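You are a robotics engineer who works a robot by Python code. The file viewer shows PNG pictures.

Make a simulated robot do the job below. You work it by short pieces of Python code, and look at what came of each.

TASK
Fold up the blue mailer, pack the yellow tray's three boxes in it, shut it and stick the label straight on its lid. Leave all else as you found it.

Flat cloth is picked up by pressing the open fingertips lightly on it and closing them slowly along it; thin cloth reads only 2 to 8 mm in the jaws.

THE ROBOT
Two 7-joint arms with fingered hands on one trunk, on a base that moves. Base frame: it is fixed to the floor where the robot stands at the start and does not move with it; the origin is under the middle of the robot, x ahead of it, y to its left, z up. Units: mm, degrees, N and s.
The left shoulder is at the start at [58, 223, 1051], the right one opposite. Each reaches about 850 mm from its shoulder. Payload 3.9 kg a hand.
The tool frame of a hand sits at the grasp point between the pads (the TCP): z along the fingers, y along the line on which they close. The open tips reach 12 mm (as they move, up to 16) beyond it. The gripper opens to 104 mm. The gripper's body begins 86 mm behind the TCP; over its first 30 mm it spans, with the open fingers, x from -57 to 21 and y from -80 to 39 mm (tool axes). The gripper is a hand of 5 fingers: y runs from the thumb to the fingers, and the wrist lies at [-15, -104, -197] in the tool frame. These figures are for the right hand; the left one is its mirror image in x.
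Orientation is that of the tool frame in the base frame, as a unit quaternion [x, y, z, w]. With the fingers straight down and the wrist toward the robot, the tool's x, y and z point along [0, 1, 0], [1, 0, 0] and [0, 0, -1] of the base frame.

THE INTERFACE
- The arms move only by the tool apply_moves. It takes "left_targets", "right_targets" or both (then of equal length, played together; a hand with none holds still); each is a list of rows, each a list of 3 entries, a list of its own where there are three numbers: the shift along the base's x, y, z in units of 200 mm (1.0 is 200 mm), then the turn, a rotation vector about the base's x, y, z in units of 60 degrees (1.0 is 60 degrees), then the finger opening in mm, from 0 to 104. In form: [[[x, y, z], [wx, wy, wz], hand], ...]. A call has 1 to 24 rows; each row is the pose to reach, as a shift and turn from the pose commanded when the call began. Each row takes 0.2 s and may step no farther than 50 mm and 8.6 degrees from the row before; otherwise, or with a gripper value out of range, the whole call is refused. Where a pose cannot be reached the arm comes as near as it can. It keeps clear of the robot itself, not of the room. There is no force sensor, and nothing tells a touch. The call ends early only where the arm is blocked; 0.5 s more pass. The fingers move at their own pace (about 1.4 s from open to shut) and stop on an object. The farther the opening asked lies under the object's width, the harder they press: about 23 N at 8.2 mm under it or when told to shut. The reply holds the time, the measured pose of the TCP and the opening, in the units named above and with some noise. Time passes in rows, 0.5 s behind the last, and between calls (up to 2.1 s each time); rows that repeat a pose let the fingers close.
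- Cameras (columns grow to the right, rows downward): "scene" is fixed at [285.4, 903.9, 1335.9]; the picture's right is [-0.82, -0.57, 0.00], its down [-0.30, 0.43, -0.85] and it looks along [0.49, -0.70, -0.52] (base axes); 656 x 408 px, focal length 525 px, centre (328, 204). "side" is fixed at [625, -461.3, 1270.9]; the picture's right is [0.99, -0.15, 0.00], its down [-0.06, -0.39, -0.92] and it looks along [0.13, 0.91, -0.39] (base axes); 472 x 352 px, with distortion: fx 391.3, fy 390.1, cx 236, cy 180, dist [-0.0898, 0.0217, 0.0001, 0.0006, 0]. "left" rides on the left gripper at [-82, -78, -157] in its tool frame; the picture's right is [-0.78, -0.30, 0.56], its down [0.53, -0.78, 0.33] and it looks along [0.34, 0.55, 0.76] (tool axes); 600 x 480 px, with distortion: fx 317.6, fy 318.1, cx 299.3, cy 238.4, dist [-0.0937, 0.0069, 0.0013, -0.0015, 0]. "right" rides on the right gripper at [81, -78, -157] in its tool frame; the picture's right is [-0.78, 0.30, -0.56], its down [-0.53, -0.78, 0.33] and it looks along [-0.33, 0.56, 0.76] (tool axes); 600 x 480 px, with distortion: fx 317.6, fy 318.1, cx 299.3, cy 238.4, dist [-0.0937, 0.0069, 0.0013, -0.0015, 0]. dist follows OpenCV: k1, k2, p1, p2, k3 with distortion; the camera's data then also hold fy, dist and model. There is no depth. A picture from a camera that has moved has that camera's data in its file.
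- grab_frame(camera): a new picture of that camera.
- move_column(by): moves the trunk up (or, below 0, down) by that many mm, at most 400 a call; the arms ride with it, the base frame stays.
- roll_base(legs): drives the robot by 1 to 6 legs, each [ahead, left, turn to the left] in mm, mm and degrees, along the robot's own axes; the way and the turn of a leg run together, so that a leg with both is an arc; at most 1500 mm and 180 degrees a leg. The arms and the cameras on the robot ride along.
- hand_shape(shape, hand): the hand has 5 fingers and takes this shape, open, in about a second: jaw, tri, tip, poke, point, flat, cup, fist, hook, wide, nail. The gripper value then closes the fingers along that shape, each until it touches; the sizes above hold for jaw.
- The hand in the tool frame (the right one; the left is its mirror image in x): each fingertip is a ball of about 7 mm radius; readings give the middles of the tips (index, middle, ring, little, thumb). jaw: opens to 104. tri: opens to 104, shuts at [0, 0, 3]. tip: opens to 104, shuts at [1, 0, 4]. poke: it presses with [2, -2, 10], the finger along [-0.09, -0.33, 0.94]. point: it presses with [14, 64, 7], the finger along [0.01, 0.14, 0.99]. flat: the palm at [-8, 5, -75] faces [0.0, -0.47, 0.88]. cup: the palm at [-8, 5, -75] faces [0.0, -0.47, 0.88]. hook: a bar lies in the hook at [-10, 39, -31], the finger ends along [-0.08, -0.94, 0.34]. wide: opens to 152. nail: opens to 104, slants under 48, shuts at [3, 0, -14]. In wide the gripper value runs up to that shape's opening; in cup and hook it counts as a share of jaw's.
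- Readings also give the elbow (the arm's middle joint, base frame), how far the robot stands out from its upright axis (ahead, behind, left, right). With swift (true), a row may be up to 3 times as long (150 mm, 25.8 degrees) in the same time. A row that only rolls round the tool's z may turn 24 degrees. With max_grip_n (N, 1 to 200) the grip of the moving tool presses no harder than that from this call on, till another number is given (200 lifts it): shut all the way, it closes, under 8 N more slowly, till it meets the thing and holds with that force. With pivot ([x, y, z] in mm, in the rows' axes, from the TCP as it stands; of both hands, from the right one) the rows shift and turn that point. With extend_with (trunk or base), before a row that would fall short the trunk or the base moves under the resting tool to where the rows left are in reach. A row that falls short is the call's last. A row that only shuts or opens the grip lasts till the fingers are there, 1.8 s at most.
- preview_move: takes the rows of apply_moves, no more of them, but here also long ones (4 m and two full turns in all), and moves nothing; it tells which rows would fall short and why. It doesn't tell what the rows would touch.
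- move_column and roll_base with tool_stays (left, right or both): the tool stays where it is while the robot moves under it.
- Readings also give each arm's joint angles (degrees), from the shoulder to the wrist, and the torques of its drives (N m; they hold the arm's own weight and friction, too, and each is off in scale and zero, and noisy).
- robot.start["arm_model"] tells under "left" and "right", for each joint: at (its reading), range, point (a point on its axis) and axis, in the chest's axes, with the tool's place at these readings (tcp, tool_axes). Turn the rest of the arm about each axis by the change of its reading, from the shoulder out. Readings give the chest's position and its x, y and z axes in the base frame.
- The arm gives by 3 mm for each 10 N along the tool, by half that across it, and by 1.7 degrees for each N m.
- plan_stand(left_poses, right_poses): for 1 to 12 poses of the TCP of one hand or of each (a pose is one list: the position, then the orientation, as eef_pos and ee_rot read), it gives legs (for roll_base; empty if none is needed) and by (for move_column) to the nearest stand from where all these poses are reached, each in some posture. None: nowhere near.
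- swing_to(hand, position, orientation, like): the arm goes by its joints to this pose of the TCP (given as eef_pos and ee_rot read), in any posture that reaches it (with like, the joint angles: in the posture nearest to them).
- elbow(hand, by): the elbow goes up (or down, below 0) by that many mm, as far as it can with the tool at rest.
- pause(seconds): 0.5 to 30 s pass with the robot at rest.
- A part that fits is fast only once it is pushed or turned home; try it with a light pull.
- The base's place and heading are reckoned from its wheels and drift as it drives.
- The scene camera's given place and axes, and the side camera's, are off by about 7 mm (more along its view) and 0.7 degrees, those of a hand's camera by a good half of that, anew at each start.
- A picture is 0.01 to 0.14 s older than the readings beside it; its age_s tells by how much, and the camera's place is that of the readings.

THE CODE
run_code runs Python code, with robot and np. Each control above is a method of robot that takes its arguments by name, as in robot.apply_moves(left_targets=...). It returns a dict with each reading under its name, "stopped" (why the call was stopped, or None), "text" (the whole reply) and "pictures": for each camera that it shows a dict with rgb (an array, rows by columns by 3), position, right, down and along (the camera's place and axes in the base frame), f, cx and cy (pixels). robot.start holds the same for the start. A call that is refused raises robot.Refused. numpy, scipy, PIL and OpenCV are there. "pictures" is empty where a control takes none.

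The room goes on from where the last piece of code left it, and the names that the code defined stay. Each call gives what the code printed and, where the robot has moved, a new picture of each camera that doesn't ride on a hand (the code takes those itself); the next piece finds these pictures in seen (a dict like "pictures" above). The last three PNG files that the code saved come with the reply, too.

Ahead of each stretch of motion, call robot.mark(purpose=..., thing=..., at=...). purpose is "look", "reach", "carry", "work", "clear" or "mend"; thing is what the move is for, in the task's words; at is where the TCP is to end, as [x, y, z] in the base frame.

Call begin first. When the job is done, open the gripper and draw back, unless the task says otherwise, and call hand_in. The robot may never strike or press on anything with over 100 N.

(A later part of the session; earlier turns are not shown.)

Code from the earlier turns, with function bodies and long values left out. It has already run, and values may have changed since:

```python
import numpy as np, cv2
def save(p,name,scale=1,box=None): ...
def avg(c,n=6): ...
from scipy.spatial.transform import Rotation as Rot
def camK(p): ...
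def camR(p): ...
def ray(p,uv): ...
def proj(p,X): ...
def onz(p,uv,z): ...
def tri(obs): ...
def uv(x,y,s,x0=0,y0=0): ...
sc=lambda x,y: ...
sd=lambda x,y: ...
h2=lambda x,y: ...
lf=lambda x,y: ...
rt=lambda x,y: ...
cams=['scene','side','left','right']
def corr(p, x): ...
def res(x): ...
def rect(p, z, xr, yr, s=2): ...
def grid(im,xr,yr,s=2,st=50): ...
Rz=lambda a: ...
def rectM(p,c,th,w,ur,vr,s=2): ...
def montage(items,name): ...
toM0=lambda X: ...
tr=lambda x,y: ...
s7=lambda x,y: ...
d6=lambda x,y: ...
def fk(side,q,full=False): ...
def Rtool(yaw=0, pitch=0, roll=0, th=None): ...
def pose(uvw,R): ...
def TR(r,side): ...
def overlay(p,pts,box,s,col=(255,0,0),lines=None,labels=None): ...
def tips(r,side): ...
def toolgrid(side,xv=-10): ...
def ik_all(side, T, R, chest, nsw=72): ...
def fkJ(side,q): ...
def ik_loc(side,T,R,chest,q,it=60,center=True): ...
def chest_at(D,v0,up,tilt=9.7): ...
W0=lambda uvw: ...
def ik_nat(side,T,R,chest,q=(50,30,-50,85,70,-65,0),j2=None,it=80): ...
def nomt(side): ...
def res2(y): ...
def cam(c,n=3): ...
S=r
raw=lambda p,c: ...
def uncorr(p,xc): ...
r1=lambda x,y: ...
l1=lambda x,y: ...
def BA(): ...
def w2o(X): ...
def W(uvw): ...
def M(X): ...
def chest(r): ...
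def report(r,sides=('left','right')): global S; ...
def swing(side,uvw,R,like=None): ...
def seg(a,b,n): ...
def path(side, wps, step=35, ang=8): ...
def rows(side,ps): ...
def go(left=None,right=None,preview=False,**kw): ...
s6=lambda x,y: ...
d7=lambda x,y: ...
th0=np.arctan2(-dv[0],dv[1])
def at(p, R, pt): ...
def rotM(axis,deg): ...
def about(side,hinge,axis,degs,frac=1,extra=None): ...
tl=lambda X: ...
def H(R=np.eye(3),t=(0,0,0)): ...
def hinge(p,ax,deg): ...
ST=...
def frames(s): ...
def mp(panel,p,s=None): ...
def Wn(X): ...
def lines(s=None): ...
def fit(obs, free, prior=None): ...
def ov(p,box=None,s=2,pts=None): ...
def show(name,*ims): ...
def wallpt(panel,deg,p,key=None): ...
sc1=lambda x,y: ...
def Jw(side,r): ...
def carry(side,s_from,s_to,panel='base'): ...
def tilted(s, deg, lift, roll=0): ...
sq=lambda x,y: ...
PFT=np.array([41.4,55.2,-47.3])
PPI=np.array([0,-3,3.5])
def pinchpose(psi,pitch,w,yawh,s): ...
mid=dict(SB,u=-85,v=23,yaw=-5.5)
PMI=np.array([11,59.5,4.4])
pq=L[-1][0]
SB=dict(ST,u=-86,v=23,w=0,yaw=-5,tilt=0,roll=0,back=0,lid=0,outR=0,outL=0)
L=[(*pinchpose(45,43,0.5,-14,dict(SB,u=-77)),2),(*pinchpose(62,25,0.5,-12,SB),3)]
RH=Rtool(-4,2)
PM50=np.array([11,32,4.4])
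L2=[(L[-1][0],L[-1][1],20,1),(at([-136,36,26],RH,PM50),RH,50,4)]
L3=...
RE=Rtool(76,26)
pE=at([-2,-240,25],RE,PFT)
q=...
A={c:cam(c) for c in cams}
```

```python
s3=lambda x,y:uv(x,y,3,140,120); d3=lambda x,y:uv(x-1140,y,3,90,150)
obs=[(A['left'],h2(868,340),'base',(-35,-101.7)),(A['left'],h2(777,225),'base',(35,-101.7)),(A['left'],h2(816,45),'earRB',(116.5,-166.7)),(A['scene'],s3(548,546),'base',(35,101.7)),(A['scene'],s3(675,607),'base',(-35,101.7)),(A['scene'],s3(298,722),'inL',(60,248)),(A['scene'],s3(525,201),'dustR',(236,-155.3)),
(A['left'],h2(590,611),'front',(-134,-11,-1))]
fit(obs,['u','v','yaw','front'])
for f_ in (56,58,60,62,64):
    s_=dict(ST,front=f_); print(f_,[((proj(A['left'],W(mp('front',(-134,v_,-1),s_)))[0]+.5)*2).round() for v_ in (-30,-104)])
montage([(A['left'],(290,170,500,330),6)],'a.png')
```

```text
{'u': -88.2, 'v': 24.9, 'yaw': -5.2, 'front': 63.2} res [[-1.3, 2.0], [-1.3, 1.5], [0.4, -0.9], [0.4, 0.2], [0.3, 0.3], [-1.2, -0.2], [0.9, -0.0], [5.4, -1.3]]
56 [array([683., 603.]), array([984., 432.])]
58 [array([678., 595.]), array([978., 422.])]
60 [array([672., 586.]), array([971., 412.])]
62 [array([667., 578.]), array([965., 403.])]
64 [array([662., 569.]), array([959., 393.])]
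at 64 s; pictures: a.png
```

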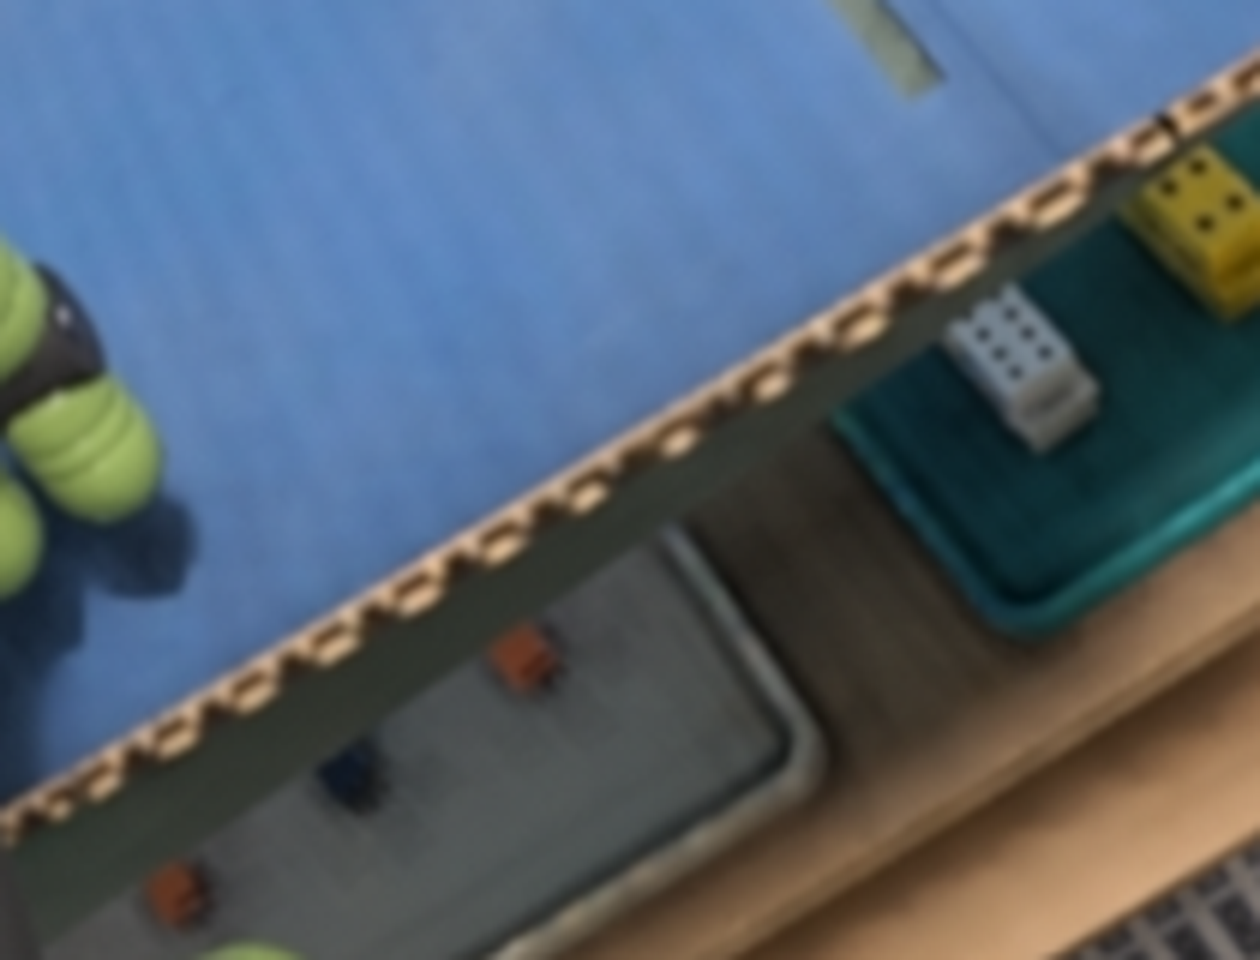

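```python
PM=lambda g:np.array([11,6+g*.513,4.2])
L=[(at([-144,36,9.5],RH,PM(50)),RH,50,2),(at([-156,36,9.5],RH,PM(56)),RH,56,1),(at([-183,36,9.5],RH,PM(72)),RH,72,4),(at([-175,36,8],RH,PM(72)),RH,72,2),(at([-175,36,-2],RH,PM(72)),RH,72,5)]
go(left=L,right=[(pE,RE,None,9)],preview=True)
robot.mark(purpose='work',thing='blue mailer, rock it on the table edge',at=W(L[-1][0]).tolist())
go(left=L,right=[(pE,RE,None,9)])
def seesaw(s,deg,edge=-155):
    B=hinge((edge,0,-2),(0,-1,0),deg)@frames(s)['base']; e=Rot.from_matrix(B[:3,:3]).as_euler('ZYX',degrees=True)
    return dict(s,u=B[0,3],v=B[1,3],w=B[2,3],yaw=e[0],tilt=-e[1],roll=e[2])
ST.update(u=-120,v=25,yaw=-4,front=64); SB=dict(ST); ST.update(seesaw(SB,27)); ST.update(back=-20,lid=-10)
A={c:cam(c) for c in cams}
show('a.png',ov(A['left'],s=1.5),ov(A['right'],s=1.5)); show('c.png',ov(A['scene'],(140,120,520,408),3),ov(A['side'],(90,150,350,310),3))
```

```text
14 rows: every row is in reach
left fingertips at the last pose, as now bent (base frame): [[478.0, 327.0, 820.0], [478.0, 344.0, 820.0], [478.0, 361.0, 824.0], [480.0, 375.0, 836.0], [413.0, 332.0, 819.0]]
right fingertips at the last pose, as now bent (base frame): [[721.0, 126.0, 844.0], [746.0, 133.0, 844.0], [766.0, 120.0, 845.0], [783.0, 92.0, 846.0], [685.0, 85.0, 848.0]]
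left tcp [-218.61   28.6     2.11] err [0.11 0.57 1.41] 0.5deg g 72.2 q [  23.   20.  -73.  138.  -12. -110.   66.] tq [6.5, -0.3, 2.36, 3.81, -0.08, 0.32, -0.2]
   tips [[-175.9, 20.1, 0.6], [-174.9, 36.8, 0.2], [-173.1, 52.4, 4.5], [-171.7, 68.8, 16.9], [-261.9, 32.6, -2.9]]
right tcp [  31.38 -278.1   -42.09] err [ 0.2  -0.06 -0.38] 0.2deg g 0.0 q [  50.   47.  -61.   53.  138.  -67. -101.] tq [14.56, 7.42, 5.62, 3.38, 0.98, -0.14, 0.1]
   tips [[38.5, -201.7, 21.9], [62.9, -196.7, 21.4], [82.0, -211.6, 21.9], [96.7, -242.0, 23.3], [-1.8, -240.3, 24.7]]
  >> left joints allow a turn about the tool's z of: [300.0, -20.0]
  >> right joints allow a turn about the tool's z of: [60.0, -40.0]
at 68 s; pictures: scene, side, a.png, c.png
```

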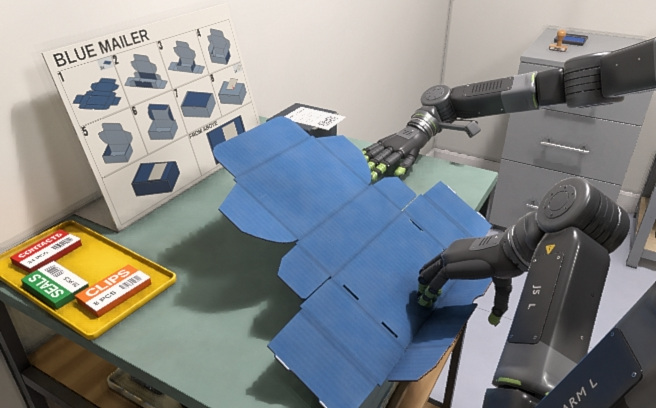

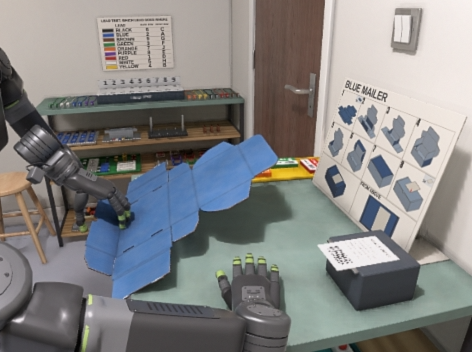

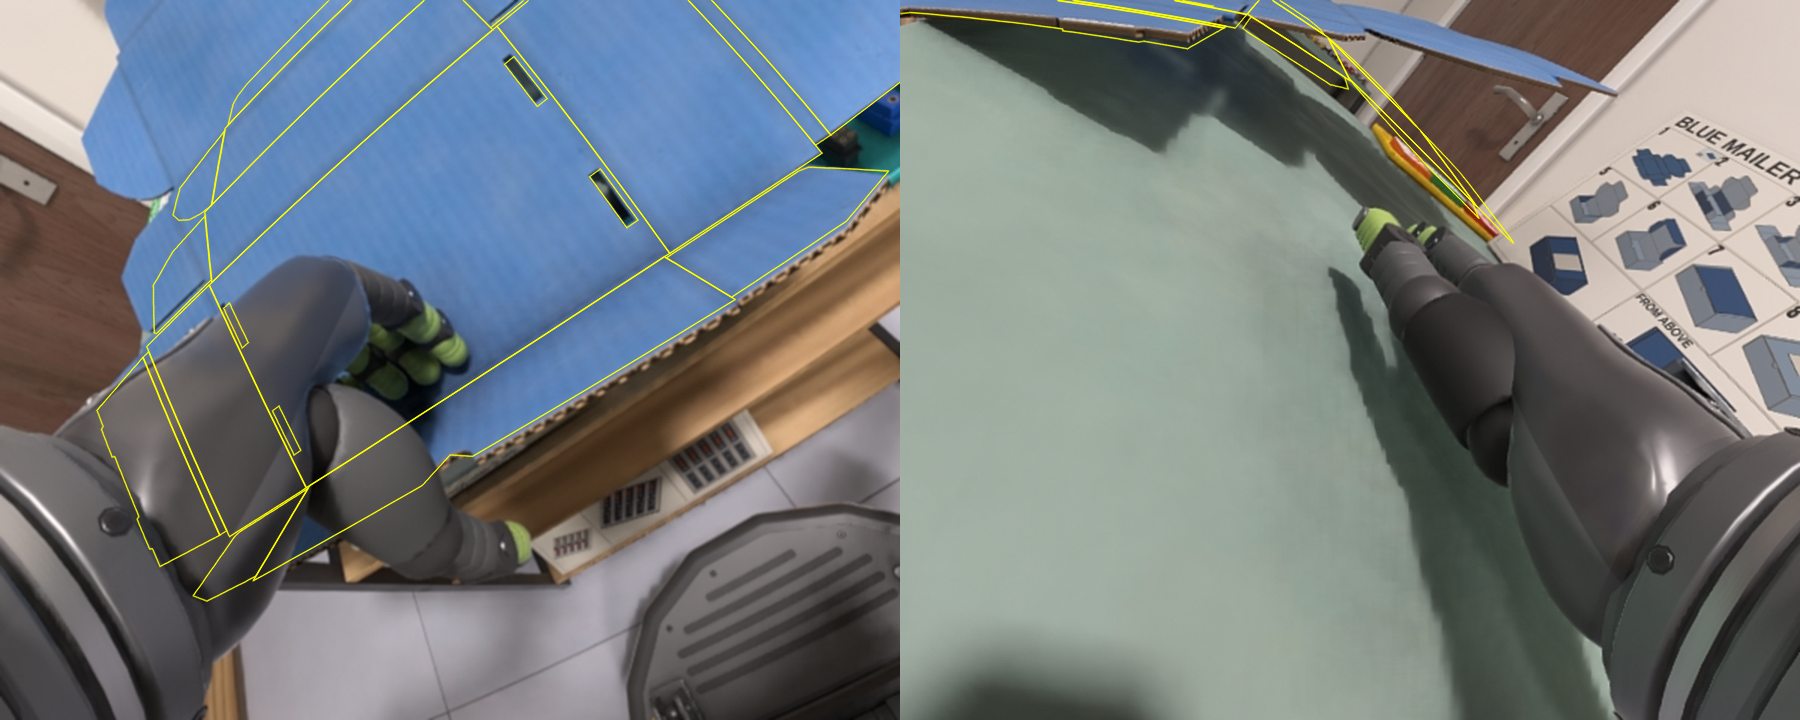

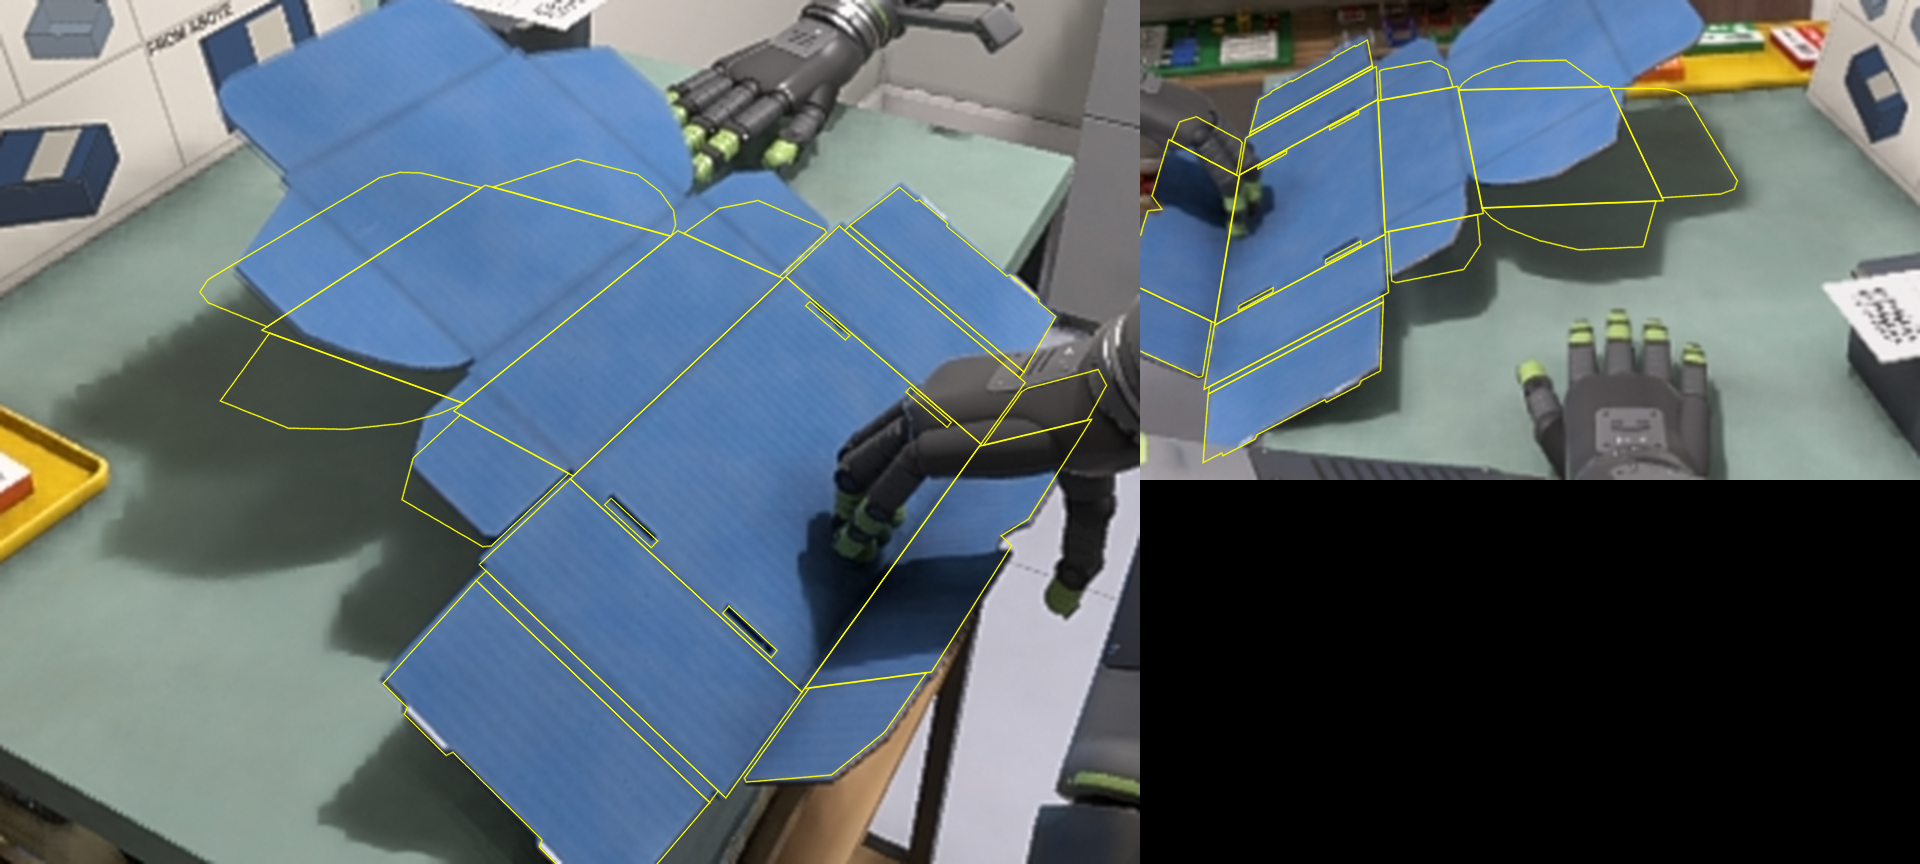

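```python
obs=[(A['left'],uv(614,199,1.5),'base',(-35,-101.7)),(A['left'],uv(524,80,1.5),'base',(35,-101.7)),(A['scene'],s3(633,520),'base',(35,101.7)),(A['scene'],s3(749,632),'base',(-35,101.7)),(A['scene'],s3(382,680),'inL',(60,248)),(A['scene'],s3(900,183),'inR',(60,-248)),
(A['scene'],s3(610,47),'dustR',(236,-155.3)),(A['scene'],s3(235,268),'dustL',(236,155.3)),(A['scene'],s3(765,173),'earRB',(116.5,-166.7)),(A['scene'],s3(414,457),'earLB',(116.5,166.7)),(A['side'],d3(1614,142),'dustR',(236,-155.3)),(A['side'],d3(1380,368),'inR',(60,-248)),(A['scene'],s3(833,782),'earLF',(-116.5,166.7))]
ST.update(back=0,lid=0); fit(obs,['u','v','w','yaw','tilt','roll','front','back','lid'])
print(mp('base',(-68,0)),mp('base',(-35,0)),mp('base',(68,-90)),mp('back',(124,-90)))
RF=Rtool(84,26)
Rr=[(at([-4,-160,30],Rtool(82,26),PFT),Rtool(82,26),None,3),(at([-6,-70,34],RF,PFT),RF,None,4)]
robot.mark(purpose='reach',thing='blue mailer, back wall',at=W(Rr[-1][0]).tolist())
go(right=Rr)
A={c:cam(c) for c in cams}
show('a.png',ov(A['right'],s=2)); show('c.png',ov(A['scene'],(140,100,520,408),3),ov(A['side'],(90,130,350,330),3))
```

```text
{'u': -124.5, 'v': 25.1, 'w': 15.9, 'yaw': -4.6, 'tilt': 28.8, 'roll': 2.4, 'front': 62.0, 'back': 2.4, 'lid': -4.3} res [[-1.1, -0.4], [0.0, -0.3], [-0.4, -0.1], [-0.3, -0.2], [0.9, -0.5], [-0.2, 0.9], [-0.3, 0.1], [0.9, -0.1], [2.2, -0.3], [0.0, 2.5], [0.1, 0.2], [-0.1, 0.4], [-0.2, 0.1]]
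[-183.87   29.89  -16.89] [-155.06   27.57   -0.97] [-70.53 -69.45  45.42] [-22.8  -73.39  74.45]
left tcp [-218.71   28.61    2.11] err [0.01 0.58 1.41] 0.4deg g 71.7 q [  23.   20.  -73.  138.  -12. -111.   65.] tq [6.83, -0.39, 2.48, 3.57, -0.25, 0.2, -0.21]
   tips [[-176.0, 20.0, 0.6], [-175.0, 36.7, 0.1], [-173.2, 52.2, 4.5], [-171.7, 68.6, 16.9], [-262.0, 32.7, -2.9]]
right tcp [  31.77 -102.09  -31.69] err [-0.39  0.96  1.02] 0.3deg g 0.0 q [ 55.  36. -68.  65. 130. -54. -88.] tq [15.06, 4.24, 5.81, 4.26, 1.04, 0.22, 0.12]
   tips [[28.4, -24.9, 31.7], [51.9, -16.7, 31.1], [72.8, -28.8, 31.7], [91.6, -56.9, 33.2], [-6.2, -68.7, 34.9]]
  >> right joints allow a turn about the tool's z of: [40.0, -100.0]
at 70 s; pictures: scene, side, a.png, c.png
```

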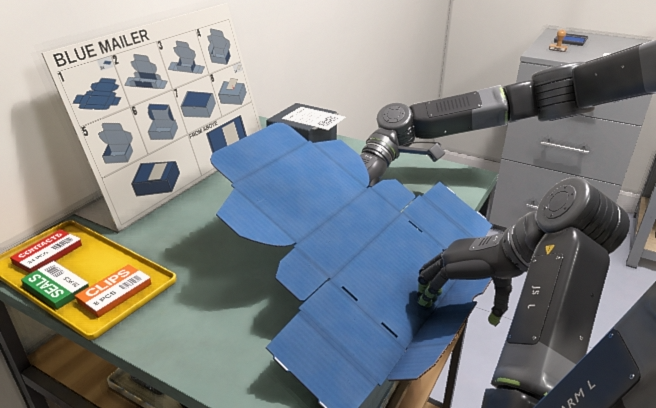

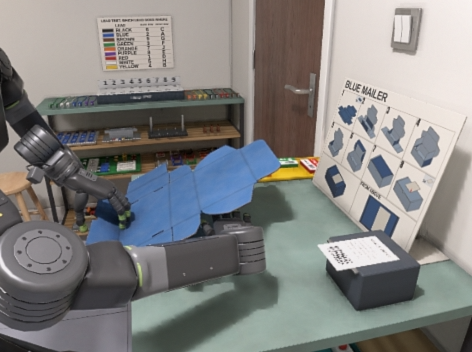

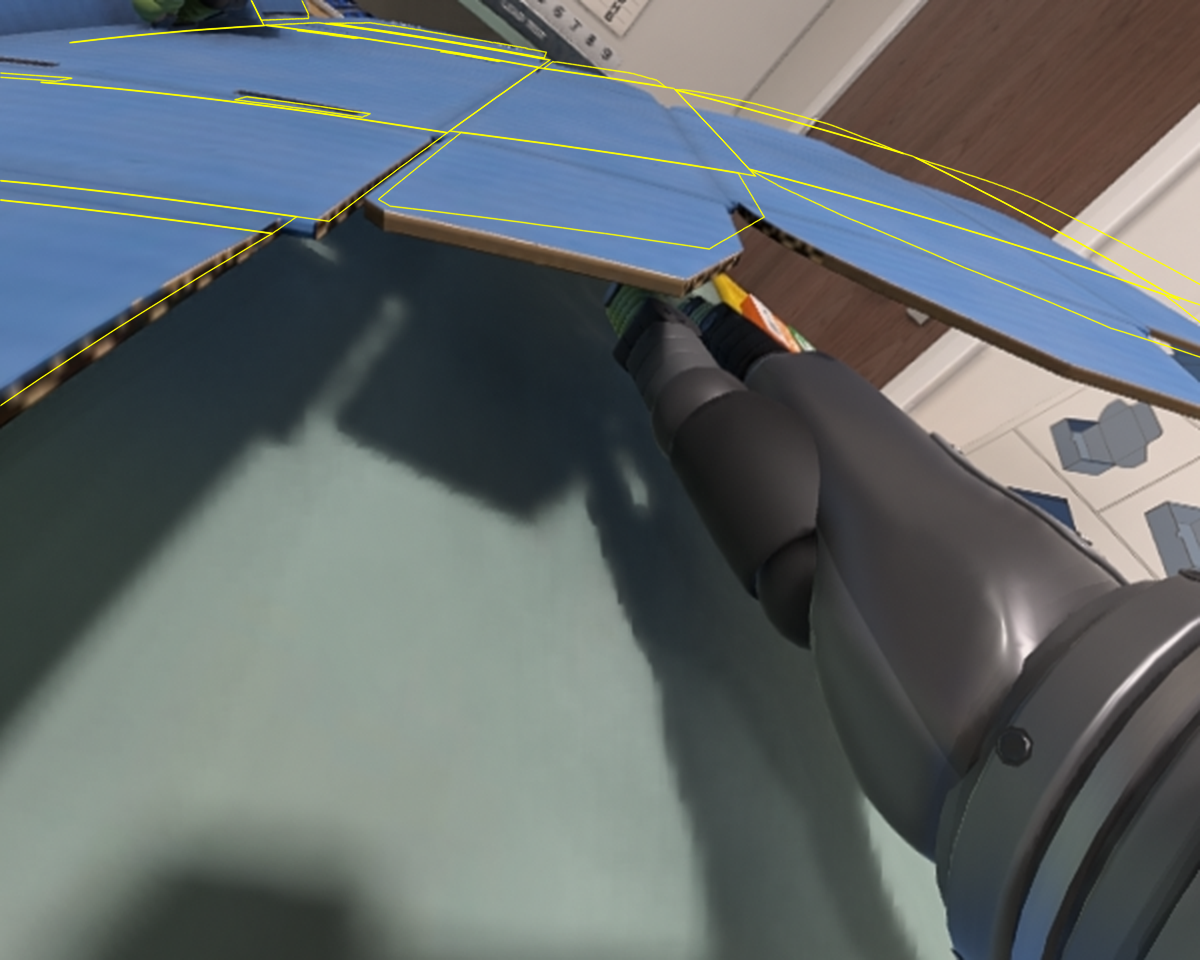

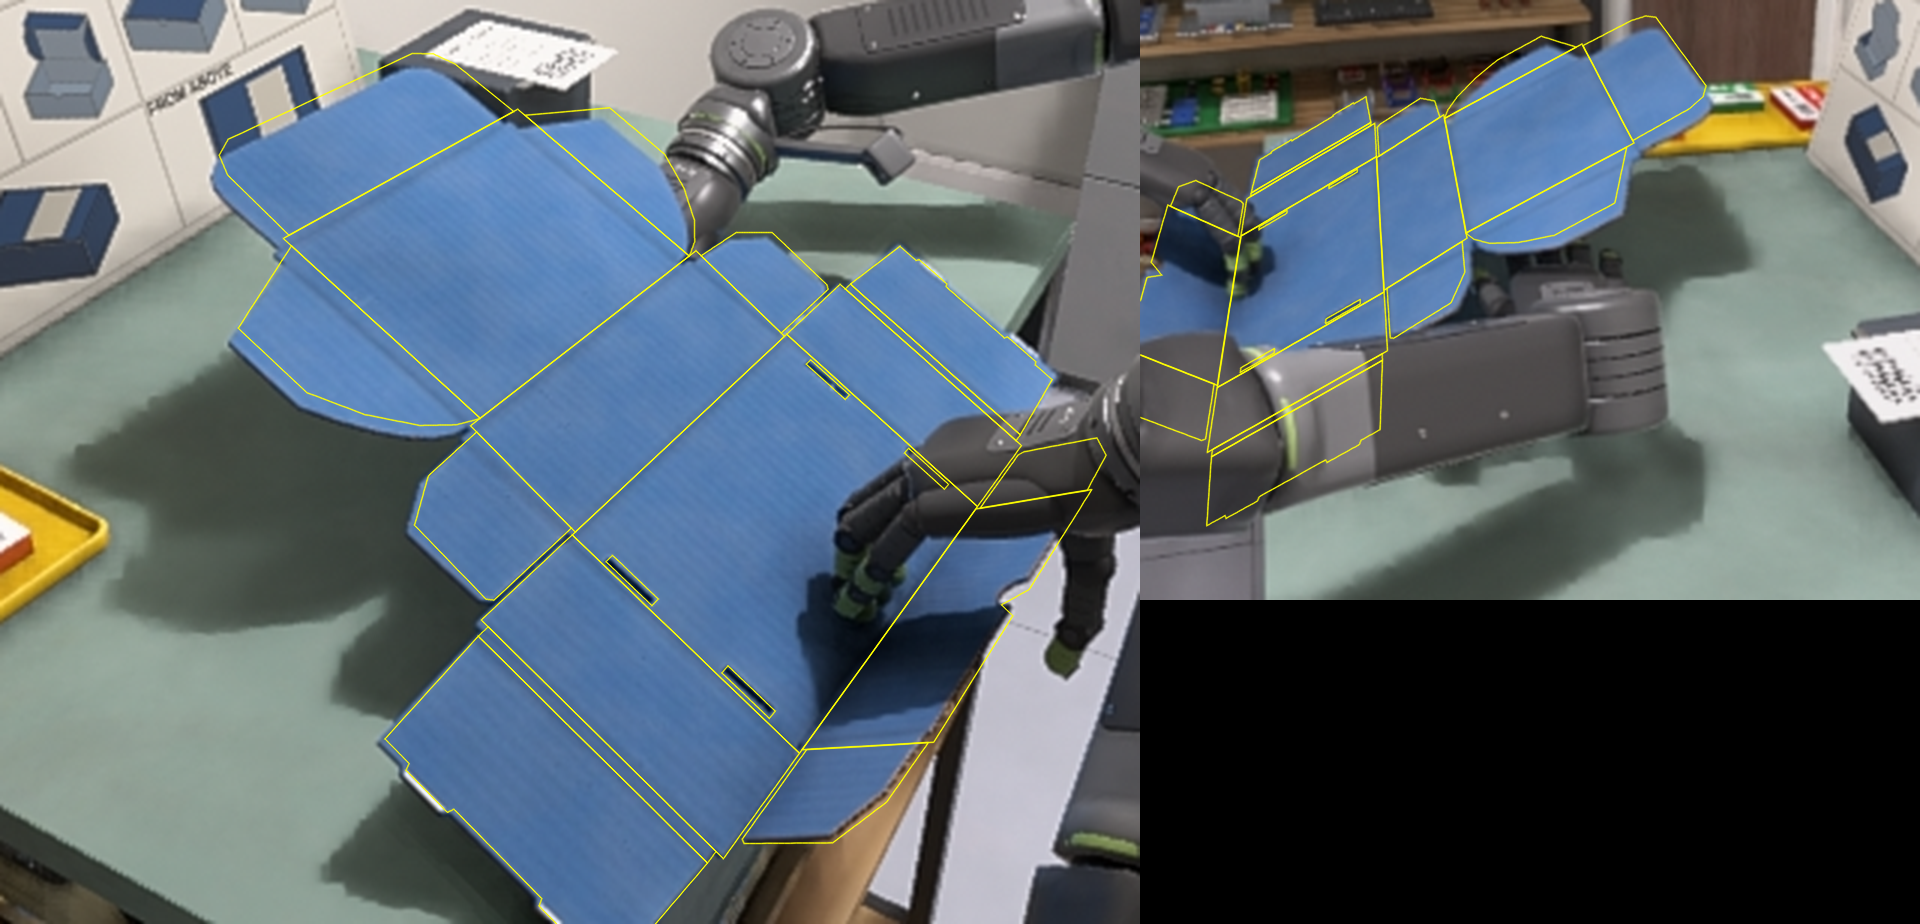

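```python
SB=dict(ST,u=-120,v=25,w=0,yaw=-4.6,tilt=0,roll=0,back=45,lid=0,front=63)
RH2=Rtool(-4,10)
L=[(at([-170,36,4.5],RH,PM(72)),RH,72,2),(at([-155,34,8.5],RH,PM(76)),RH,76,2),(at([-140,32,12],Rtool(-4,5),PM(88)),Rtool(-4,5),88,2),(at([-128,30,11],RH2,PM(104)),RH2,104,2),(at([-127,30,0.5],RH2,PM(104)),RH2,104,4)]
Rr=[(at(mp('back',(124,-88,-10),SB)+[0,0,2],RF,PFT),RF,None,2)]
go(left=L,right=Rr,preview=True)
robot.mark(purpose='work',thing='blue mailer, back wall',at=W(L[-1][0]).tolist())
go(left=L,right=Rr)
ST.update(SB)
A={c:cam(c) for c in cams}
show('a.png',ov(A['left'],s=1.5),ov(A['right'],s=1.5)); show('c.png',ov(A['scene'],(140,80,520,408),3),ov(A['side'],(90,110,350,330),3))
```

```text
12 rows: every row is in reach
left fingertips at the last pose, as now bent (base frame): [[521.0, 325.0, 820.0], [521.0, 342.0, 820.0], [520.0, 358.0, 824.0], [520.0, 374.0, 837.0], [435.0, 331.0, 806.0]]
right fingertips at the last pose, as now bent (base frame): [[690.0, 297.0, 854.0], [713.0, 308.0, 854.0], [735.0, 297.0, 854.0], [757.0, 272.0, 856.0], [660.0, 252.0, 857.0]]
left tcp [-187.57   23.04    3.11] err [-0.77 -0.11  8.78] 2.3deg g 99.3 q [  24.   22.  -76.  135.  -21. -103.   68.] tq [4.97, 2.42, 1.22, -0.39, 1.34, -0.19, -0.21]
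   tips [[-129.6, 13.0, 12.6], [-122.1, 29.9, 15.7], [-127.5, 47.7, 15.3], [-134.1, 62.1, 32.9], [-245.7, 26.8, -10.3]]
right tcp [  23.95 -105.54  -33.49] err [-1.45 -0.58 -1.31] 0.3deg g 96.0 q [ 54.  37. -68.  67. 129. -54. -88.] tq [16.78, 3.97, 7.19, 5.48, 1.66, -0.05, 0.22]
   tips [[21.5, -28.5, 29.4], [44.1, -20.1, 29.3], [65.0, -32.2, 29.9], [83.8, -60.3, 31.4], [-8.8, -69.9, 33.7]]
  >> left joints allow a turn about the tool's z of: [310.0, -40.0]
  >> right joints allow a turn about the tool's z of: [40.0, -100.0]
at 73 s; pictures: scene, side, a.png, c.png
```

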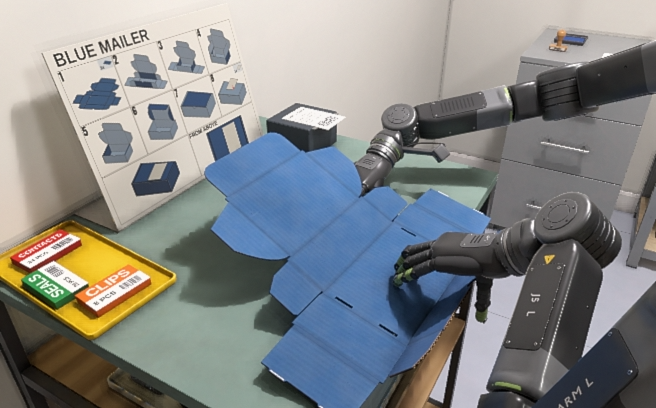

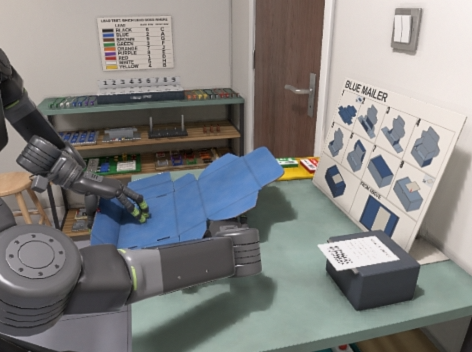

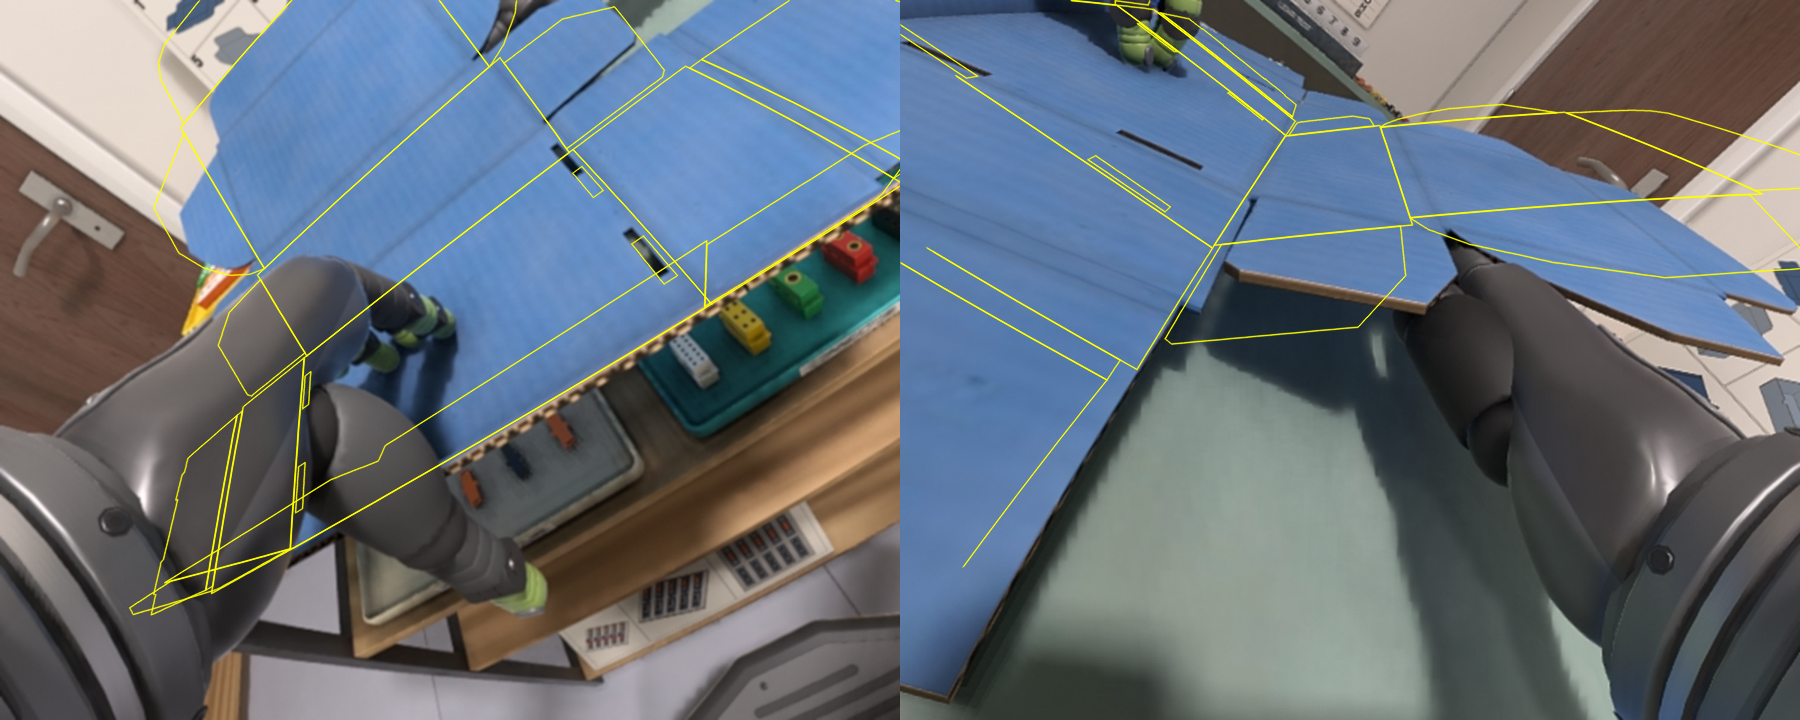

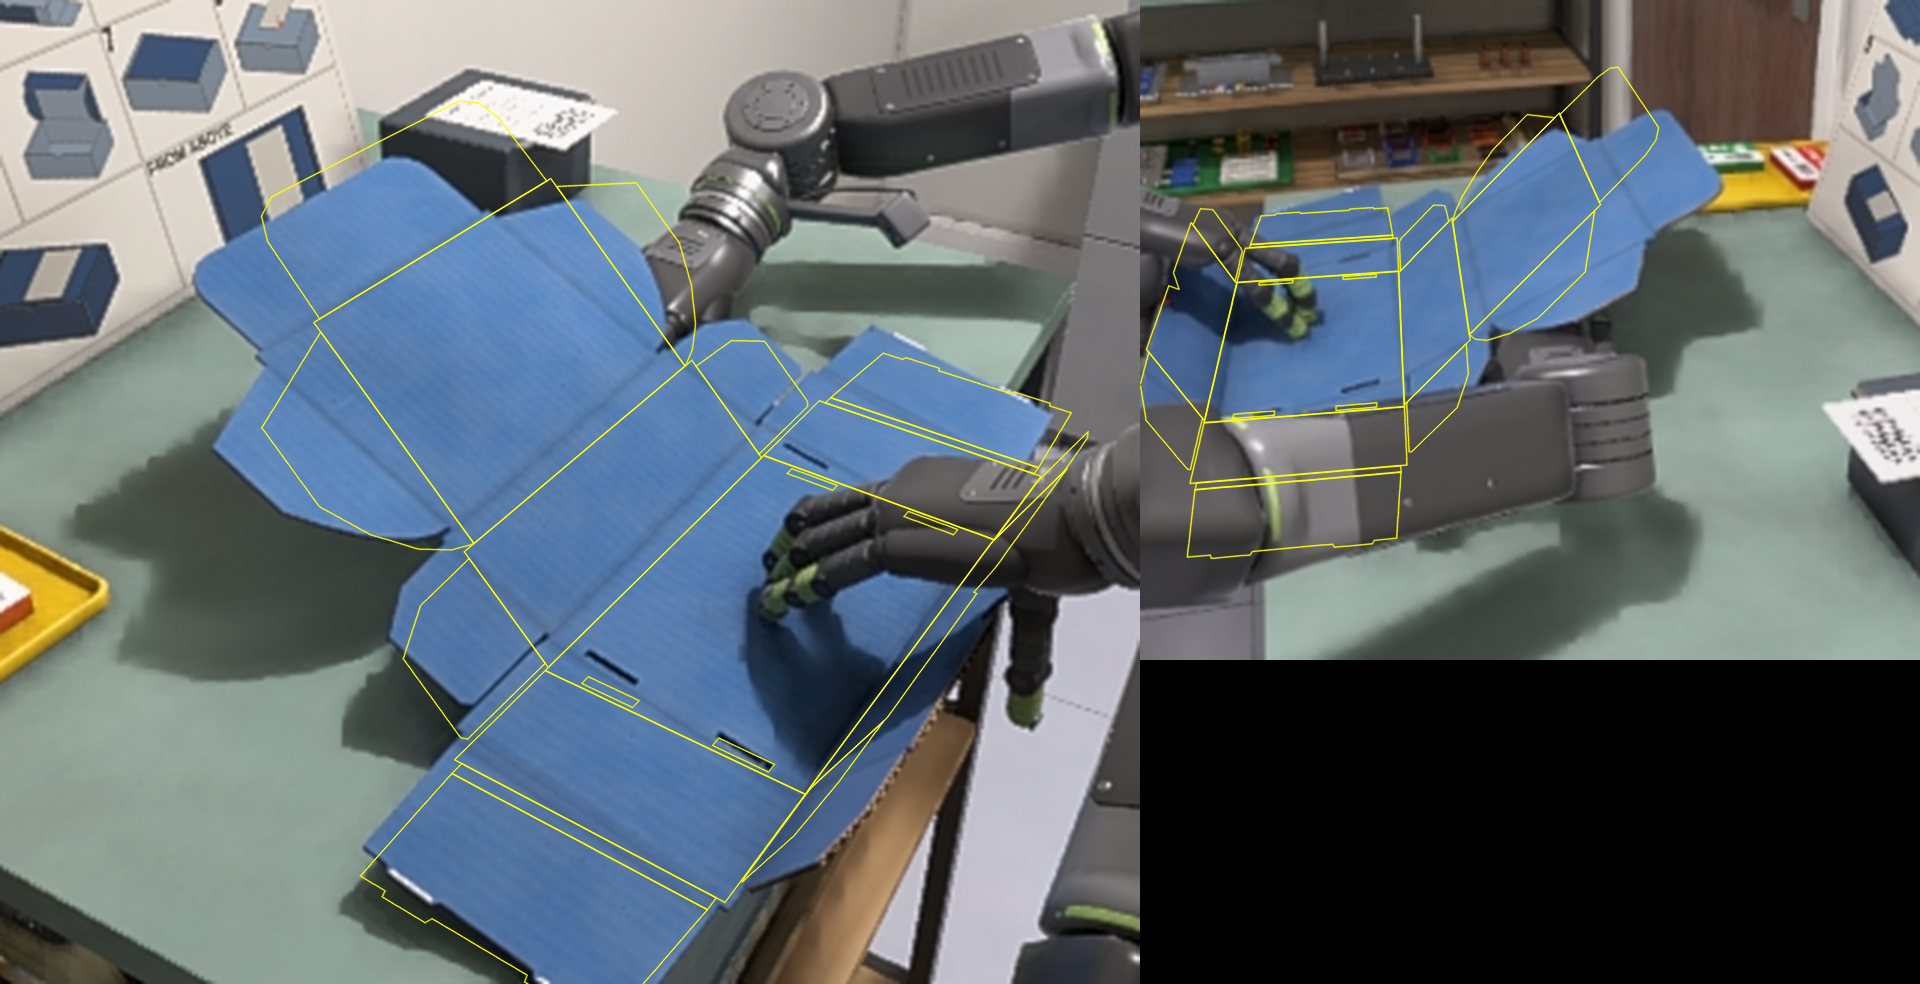

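```python
obs=[(A['left'],uv(648,252,1.5),'base',(-35,-101.7)),(A['left'],uv(567,159,1.5),'base',(35,-101.7)),(A['scene'],uv(611,667,3,140,80),'base',(35,101.7)),(A['scene'],uv(744,752,3,140,80),'base',(-35,101.7)),(A['scene'],uv(364,849,3,140,80),'inL',(60,248)),(A['scene'],uv(875,326,3,140,80),'inR',(60,-248)),
(A['scene'],uv(581,200,3,140,80),'dustR',(236,-155.3)),(A['scene'],uv(214,446,3,140,80),'dustL',(236,155.3)),(A['scene'],uv(748,321,3,140,80),'earRB',(116.5,-166.7)),(A['scene'],uv(388,637,3,140,80),'earLB',(116.5,166.7)),(A['right'],uv(1160-900,149,1.5),'base',(35,-101.7)),(A['right'],uv(1425-900,303,1.5),'earRB',(116.5,-166.7)),(A['scene'],uv(824,862,3,140,80),'earLF',(-116.5,166.7))]
ST.update(back=15,tilt=11,w=7); fit(obs,['u','v','w','yaw','tilt','roll','front','back','lid'])
Fi=np.linalg.inv(frames(ST)['back']); print((Fi@np.r_[M(tips(S,'right')[4]),1])[:3],S['right_fingertips'][4])
SB=dict(SB,yaw=ST['yaw'],v=ST['v'],u=ST['u']+.5)
RH2=Rtool(SB['yaw'],7); f0=mp('base',(8,-25),SB)
L=[(at([-126,25,19],Rtool(-4,9),PM(104)),Rtool(-4,9),104,2),(at(f0+[0,0,23],RH2,PM(84)),RH2,84,3),(at(f0+[0,0,8],RH2,PM(72)),RH2,72,3),(at(f0+[0,0,-.5],RH2,PM(71)),RH2,71,2)]
go(left=L,preview=True)
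robot.mark(purpose='mend',thing='blue mailer, hold its floor',at=W(L[-1][0]).tolist())
go(left=L)
ST.update(SB); ST['front']=85
A={c:cam(c) for c in cams}
show('a.png',ov(A['left'],s=1.5),ov(A['right'],s=1.5)); show('c.png',ov(A['scene'],(140,80,520,408),3),ov(A['side'],(90,110,350,330),3))
```

```text
{'u': -119.4, 'v': 26.5, 'w': 9.1, 'yaw': -3.3, 'tilt': 11.0, 'roll': 0.5, 'front': 60.1, 'back': 22.0, 'lid': -8.0} res [[-1.8, -0.1], [0.2, 0.4], [0.5, 0.8], [0.5, -0.3], [0.1, -0.0], [0.2, 0.2], [1.1, 0.7], [0.9, 0.1], [-0.1, -0.3], [1.5, -0.7], [-0.3, -0.2], [0.6, 0.5], [-0.9, 0.7]]
[115.93 -89.94 -16.31] [36.4, 57.9, -46.6]
10 rows: every row is in reach
left fingertips at the last pose, as now bent (base frame): [[571.0, 299.0, 825.0], [576.0, 316.0, 827.0], [571.0, 333.0, 827.0], [565.0, 347.0, 847.0], [453.0, 301.0, 813.0]]
left tcp [-161.3    -8.91   11.81] err [-5.75 -1.45 13.31] 1.2deg g 55.3 q [  28.   14.  -71.  128.  -13. -106.   65.] tq [6.82, 4.01, 3.39, -4.98, -0.11, 0.4, -0.17]
   tips [[-139.4, -15.5, 12.7], [-130.3, 0.7, 14.1], [-120.0, 16.5, 17.5], [-117.9, 30.2, 29.4], [-202.7, -6.3, 2.9]]
right tcp [  23.12 -104.66  -33.59] err [-2.28  0.3  -1.41] 0.5deg g 96.0 q [ 54.  37. -68.  67. 130. -54. -88.] tq [16.22, 2.73, 5.31, 5.64, 1.44, -0.73, 0.11]
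   tips [[21.1, -29.4, 29.0], [43.7, -19.4, 29.2], [64.6, -31.5, 29.7], [83.3, -59.7, 31.2], [-14.3, -69.6, 32.6]]
  >> left joints allow a turn about the tool's z of: [280.0, -40.0]
at 76 s; pictures: scene, side, a.png, c.png
```

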